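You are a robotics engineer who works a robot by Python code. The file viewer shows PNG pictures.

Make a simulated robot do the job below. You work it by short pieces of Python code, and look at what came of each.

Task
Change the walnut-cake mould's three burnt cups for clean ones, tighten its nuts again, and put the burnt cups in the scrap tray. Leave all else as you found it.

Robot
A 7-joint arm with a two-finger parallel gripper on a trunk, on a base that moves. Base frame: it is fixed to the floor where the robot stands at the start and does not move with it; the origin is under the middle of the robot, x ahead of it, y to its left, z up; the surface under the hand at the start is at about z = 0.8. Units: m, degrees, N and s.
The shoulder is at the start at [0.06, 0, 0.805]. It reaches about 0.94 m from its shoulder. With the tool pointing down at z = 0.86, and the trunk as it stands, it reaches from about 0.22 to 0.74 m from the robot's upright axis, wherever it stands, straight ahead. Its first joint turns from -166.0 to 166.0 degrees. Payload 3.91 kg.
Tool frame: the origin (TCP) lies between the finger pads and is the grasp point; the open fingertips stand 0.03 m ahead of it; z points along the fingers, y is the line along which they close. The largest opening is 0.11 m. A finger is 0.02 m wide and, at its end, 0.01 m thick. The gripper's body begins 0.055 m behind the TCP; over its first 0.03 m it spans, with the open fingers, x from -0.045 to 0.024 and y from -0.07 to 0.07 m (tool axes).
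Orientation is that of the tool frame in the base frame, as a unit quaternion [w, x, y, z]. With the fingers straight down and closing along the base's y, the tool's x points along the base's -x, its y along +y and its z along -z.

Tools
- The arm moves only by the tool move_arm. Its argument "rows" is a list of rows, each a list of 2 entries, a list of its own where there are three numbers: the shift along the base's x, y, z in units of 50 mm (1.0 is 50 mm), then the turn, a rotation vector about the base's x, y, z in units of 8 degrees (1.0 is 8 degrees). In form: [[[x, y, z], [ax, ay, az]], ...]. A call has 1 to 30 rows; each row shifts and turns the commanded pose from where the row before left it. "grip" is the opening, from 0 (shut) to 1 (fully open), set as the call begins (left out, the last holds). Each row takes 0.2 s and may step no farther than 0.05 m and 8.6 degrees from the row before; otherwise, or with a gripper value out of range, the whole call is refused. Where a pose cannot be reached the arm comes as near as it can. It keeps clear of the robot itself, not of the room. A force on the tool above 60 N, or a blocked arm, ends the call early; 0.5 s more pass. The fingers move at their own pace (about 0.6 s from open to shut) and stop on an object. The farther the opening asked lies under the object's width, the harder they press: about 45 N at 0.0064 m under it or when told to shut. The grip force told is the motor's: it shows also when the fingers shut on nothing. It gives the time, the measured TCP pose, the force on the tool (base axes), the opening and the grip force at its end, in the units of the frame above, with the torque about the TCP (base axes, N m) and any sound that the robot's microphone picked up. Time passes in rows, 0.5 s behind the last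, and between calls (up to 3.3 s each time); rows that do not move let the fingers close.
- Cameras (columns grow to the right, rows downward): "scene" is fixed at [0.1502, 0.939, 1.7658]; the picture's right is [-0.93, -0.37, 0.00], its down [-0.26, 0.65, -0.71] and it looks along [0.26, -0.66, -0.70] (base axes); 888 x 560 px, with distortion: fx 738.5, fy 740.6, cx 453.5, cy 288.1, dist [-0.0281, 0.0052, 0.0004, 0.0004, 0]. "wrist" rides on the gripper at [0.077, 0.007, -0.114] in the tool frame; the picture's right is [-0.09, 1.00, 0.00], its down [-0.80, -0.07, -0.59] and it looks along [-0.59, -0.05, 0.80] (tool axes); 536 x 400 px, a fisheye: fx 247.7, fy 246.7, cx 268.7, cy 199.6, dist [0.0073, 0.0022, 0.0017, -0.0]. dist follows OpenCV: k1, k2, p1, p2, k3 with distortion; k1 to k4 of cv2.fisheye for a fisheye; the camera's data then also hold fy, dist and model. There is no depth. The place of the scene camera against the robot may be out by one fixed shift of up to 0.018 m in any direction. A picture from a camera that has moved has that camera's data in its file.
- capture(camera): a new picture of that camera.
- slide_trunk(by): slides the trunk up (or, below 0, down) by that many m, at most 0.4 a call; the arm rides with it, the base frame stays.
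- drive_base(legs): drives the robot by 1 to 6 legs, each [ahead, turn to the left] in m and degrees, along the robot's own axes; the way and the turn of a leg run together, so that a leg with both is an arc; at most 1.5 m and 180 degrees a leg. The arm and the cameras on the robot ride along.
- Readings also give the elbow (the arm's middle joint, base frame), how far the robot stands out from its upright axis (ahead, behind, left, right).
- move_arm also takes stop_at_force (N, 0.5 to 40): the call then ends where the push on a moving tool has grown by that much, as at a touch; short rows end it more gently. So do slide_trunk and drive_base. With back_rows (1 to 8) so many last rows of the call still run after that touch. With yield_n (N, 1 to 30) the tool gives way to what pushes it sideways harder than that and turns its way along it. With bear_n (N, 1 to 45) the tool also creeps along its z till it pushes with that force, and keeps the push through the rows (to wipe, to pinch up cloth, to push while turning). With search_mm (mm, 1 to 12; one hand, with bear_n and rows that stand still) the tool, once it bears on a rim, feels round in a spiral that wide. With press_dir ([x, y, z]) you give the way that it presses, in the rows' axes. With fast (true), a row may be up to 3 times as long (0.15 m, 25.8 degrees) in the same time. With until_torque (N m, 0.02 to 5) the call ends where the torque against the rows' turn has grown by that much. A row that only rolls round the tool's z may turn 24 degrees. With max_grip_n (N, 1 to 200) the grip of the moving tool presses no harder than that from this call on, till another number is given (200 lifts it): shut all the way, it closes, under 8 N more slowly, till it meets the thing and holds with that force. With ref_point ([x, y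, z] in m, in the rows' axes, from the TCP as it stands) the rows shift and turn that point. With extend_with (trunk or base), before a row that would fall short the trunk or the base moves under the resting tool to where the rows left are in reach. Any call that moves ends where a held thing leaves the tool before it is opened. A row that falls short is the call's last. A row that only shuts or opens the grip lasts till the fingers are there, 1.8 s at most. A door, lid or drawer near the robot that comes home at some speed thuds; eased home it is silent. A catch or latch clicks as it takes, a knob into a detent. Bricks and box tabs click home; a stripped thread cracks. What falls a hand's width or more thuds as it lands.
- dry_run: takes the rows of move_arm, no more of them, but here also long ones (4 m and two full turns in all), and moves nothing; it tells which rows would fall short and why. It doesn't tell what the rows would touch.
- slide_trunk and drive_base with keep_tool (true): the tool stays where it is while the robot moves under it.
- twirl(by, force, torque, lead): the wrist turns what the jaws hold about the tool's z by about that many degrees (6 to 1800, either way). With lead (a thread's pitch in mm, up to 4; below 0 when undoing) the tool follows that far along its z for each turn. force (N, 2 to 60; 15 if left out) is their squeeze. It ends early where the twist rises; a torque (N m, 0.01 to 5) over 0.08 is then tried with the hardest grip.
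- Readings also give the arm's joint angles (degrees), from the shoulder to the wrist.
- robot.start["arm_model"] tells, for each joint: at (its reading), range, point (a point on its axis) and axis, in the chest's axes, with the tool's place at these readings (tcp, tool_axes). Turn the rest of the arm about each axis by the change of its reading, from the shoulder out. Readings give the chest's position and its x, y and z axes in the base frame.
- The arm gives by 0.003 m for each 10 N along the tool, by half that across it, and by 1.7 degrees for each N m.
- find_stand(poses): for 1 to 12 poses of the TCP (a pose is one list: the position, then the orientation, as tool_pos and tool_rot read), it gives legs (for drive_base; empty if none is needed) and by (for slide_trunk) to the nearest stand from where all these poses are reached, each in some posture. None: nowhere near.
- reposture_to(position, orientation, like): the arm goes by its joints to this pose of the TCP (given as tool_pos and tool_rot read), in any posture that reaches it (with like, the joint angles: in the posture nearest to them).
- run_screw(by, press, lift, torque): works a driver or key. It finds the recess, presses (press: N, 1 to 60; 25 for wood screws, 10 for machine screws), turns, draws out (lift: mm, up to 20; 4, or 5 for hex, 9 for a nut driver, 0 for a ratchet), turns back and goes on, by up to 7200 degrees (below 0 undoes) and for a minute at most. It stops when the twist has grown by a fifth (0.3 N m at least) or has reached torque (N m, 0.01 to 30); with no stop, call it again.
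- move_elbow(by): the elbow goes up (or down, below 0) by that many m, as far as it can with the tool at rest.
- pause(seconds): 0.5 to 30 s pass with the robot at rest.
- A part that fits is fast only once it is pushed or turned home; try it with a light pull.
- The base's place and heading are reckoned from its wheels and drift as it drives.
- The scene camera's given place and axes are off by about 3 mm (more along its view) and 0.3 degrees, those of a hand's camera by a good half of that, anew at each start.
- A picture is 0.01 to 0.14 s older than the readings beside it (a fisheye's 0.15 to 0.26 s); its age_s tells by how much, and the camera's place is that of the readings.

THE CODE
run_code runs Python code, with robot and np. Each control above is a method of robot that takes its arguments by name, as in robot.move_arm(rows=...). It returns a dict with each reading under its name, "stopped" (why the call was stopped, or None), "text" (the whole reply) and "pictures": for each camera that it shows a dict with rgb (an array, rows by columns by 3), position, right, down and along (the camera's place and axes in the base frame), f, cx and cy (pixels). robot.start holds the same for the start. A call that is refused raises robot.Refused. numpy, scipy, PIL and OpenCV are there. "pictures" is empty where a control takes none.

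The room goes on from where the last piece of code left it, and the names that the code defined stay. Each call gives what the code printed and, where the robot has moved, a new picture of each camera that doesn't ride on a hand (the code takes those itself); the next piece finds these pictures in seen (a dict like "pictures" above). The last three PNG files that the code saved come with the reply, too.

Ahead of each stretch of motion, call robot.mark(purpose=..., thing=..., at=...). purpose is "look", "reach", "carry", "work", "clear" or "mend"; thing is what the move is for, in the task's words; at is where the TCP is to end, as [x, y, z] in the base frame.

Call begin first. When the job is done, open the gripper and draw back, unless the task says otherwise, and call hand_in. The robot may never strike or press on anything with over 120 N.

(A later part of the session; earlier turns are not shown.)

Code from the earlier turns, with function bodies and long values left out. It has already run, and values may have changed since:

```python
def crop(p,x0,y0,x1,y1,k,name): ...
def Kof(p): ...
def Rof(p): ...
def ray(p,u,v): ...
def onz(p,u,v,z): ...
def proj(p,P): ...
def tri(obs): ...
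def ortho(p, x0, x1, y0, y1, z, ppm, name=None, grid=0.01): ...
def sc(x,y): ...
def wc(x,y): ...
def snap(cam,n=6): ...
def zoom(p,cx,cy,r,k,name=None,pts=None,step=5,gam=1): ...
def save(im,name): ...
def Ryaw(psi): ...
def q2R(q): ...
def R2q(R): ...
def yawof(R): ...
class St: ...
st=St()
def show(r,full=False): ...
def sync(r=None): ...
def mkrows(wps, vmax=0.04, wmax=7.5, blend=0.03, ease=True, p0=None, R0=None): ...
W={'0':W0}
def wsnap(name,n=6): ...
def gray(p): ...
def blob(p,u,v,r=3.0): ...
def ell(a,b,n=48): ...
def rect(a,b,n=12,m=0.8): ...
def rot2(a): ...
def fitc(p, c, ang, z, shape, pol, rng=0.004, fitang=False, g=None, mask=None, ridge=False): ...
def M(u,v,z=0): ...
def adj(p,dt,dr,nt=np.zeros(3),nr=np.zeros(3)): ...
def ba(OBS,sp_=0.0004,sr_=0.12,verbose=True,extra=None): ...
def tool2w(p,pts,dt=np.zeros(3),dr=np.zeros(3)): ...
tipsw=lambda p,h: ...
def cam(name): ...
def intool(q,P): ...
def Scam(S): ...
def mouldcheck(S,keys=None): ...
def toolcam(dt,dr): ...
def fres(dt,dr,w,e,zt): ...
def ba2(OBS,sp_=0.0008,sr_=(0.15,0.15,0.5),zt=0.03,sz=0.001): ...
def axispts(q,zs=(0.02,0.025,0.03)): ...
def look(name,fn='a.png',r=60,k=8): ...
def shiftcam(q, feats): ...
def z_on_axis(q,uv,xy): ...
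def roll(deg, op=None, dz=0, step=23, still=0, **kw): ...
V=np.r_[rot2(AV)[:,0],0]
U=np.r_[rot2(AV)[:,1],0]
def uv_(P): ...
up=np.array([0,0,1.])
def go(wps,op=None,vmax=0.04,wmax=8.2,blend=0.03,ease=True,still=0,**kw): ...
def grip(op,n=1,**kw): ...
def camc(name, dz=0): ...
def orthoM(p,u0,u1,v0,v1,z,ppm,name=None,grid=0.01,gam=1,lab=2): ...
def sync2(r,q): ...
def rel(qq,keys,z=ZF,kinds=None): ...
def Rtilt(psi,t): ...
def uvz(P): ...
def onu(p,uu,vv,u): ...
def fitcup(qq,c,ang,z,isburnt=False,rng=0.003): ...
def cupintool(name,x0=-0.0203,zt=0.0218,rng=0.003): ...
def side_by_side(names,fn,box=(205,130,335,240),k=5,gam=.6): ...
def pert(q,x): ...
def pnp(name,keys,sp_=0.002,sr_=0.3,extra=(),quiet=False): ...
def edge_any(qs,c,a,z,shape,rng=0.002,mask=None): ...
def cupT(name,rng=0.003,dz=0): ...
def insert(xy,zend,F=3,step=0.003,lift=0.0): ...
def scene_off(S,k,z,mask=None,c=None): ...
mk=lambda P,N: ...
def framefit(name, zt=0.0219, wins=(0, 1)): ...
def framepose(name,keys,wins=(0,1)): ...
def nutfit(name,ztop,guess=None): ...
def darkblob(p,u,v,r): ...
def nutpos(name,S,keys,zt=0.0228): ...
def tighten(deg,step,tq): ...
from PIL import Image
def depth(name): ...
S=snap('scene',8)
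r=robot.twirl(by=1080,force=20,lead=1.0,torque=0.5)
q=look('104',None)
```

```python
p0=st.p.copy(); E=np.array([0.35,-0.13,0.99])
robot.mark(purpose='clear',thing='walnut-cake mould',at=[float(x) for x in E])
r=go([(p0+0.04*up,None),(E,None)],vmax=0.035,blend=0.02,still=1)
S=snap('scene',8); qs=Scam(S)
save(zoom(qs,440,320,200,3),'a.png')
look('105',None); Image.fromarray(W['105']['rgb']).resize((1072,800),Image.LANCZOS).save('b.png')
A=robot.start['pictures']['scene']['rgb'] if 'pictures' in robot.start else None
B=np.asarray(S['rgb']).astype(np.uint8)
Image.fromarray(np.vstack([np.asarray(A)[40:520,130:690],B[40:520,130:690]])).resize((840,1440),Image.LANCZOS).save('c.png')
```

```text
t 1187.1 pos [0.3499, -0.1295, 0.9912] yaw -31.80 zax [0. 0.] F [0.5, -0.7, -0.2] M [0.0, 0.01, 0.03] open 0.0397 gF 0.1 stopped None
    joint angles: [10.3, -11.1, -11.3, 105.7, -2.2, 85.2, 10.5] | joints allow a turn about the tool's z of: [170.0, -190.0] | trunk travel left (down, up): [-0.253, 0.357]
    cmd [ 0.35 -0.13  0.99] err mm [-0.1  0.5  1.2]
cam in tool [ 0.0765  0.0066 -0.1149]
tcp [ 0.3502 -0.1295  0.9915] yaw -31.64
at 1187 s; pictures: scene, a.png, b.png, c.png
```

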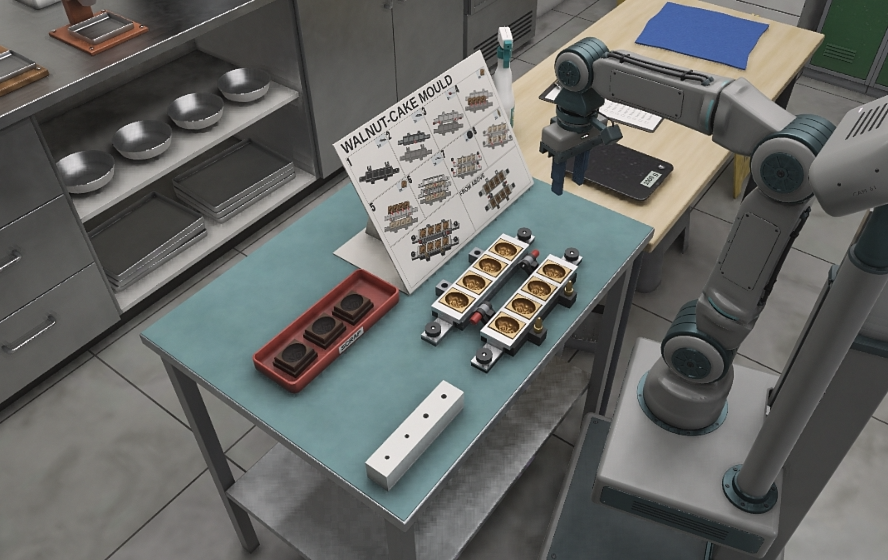

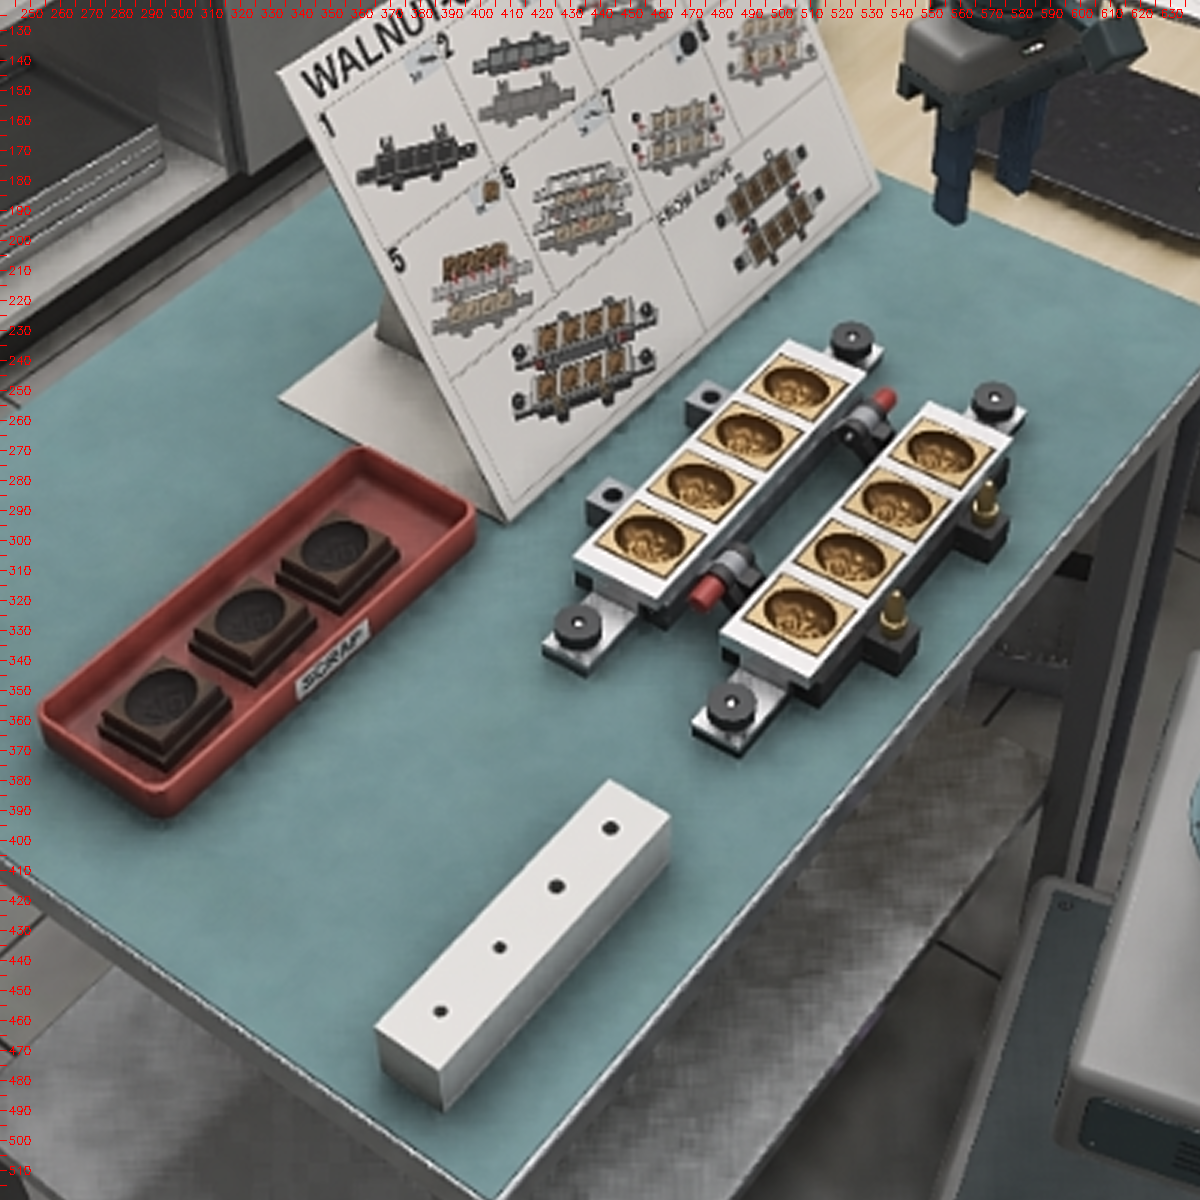

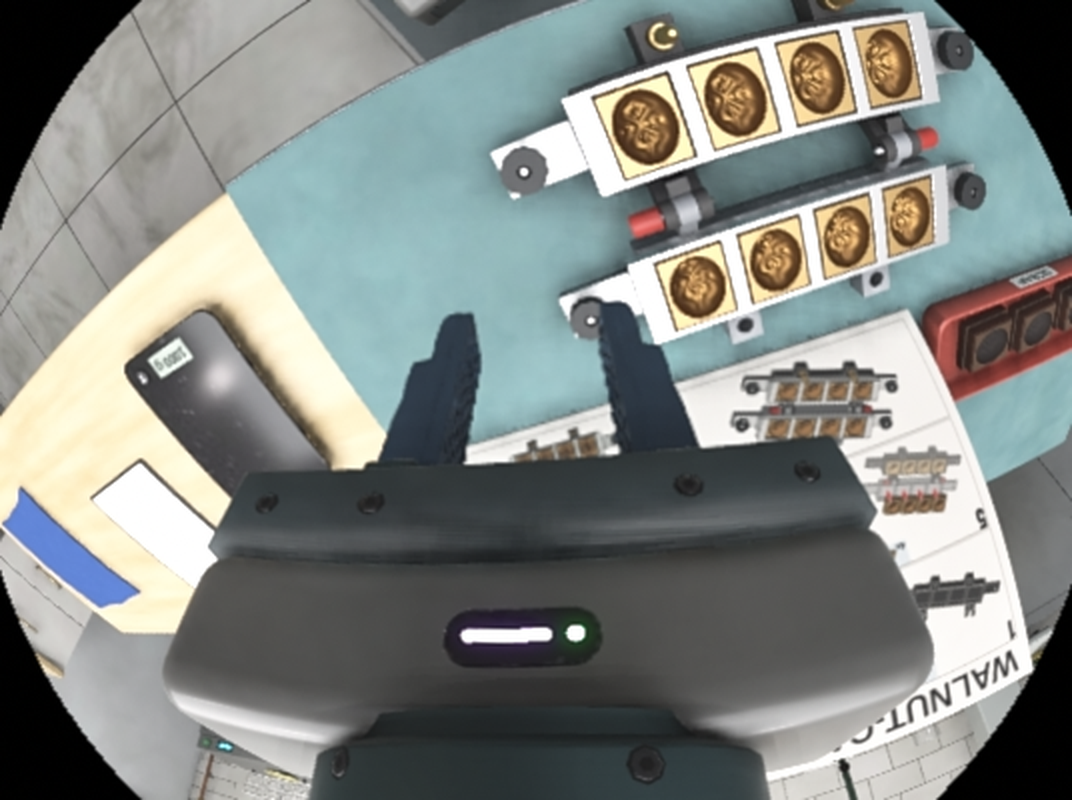

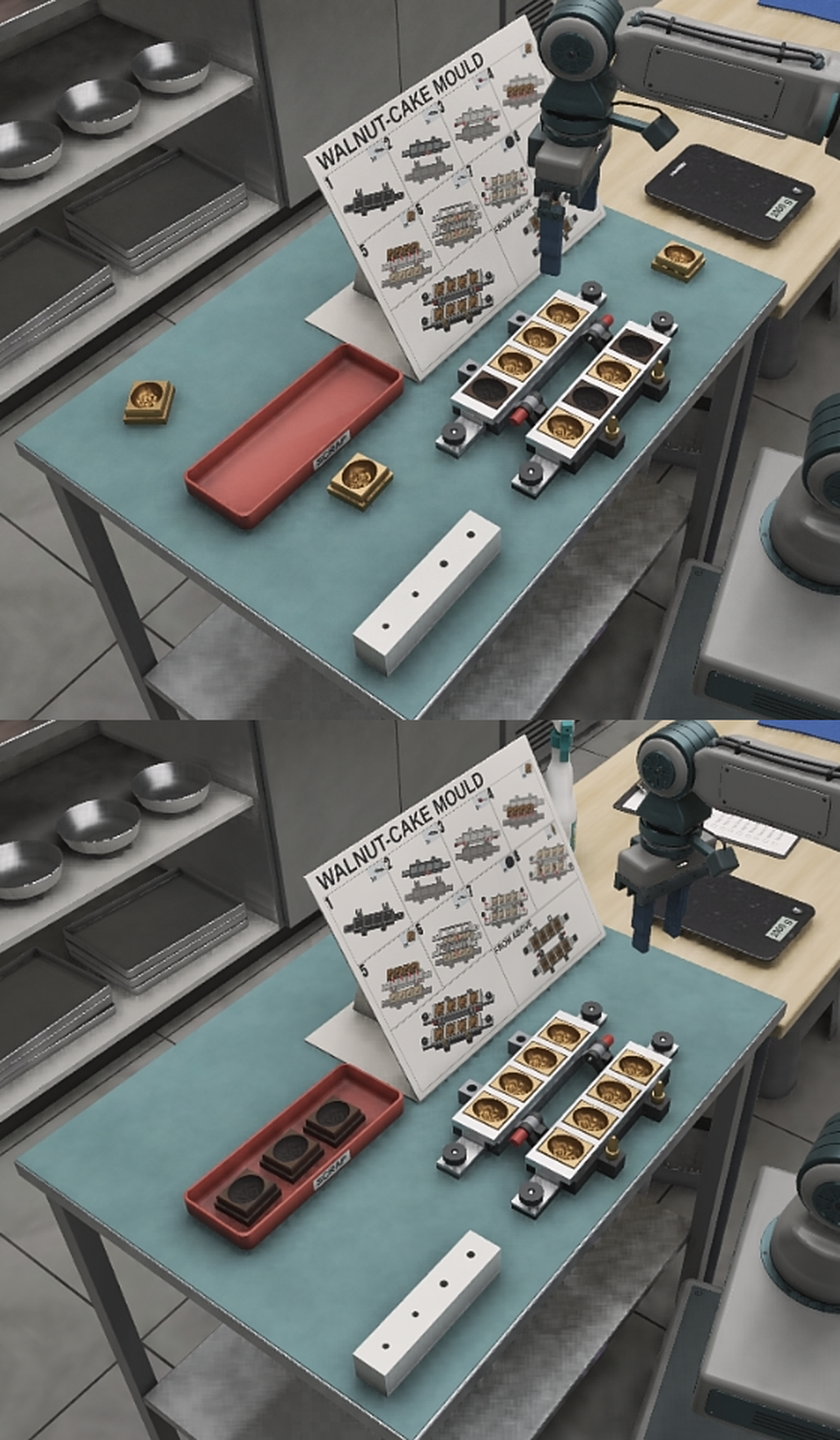

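Request:
hand_in()

```text
Handed in.
```

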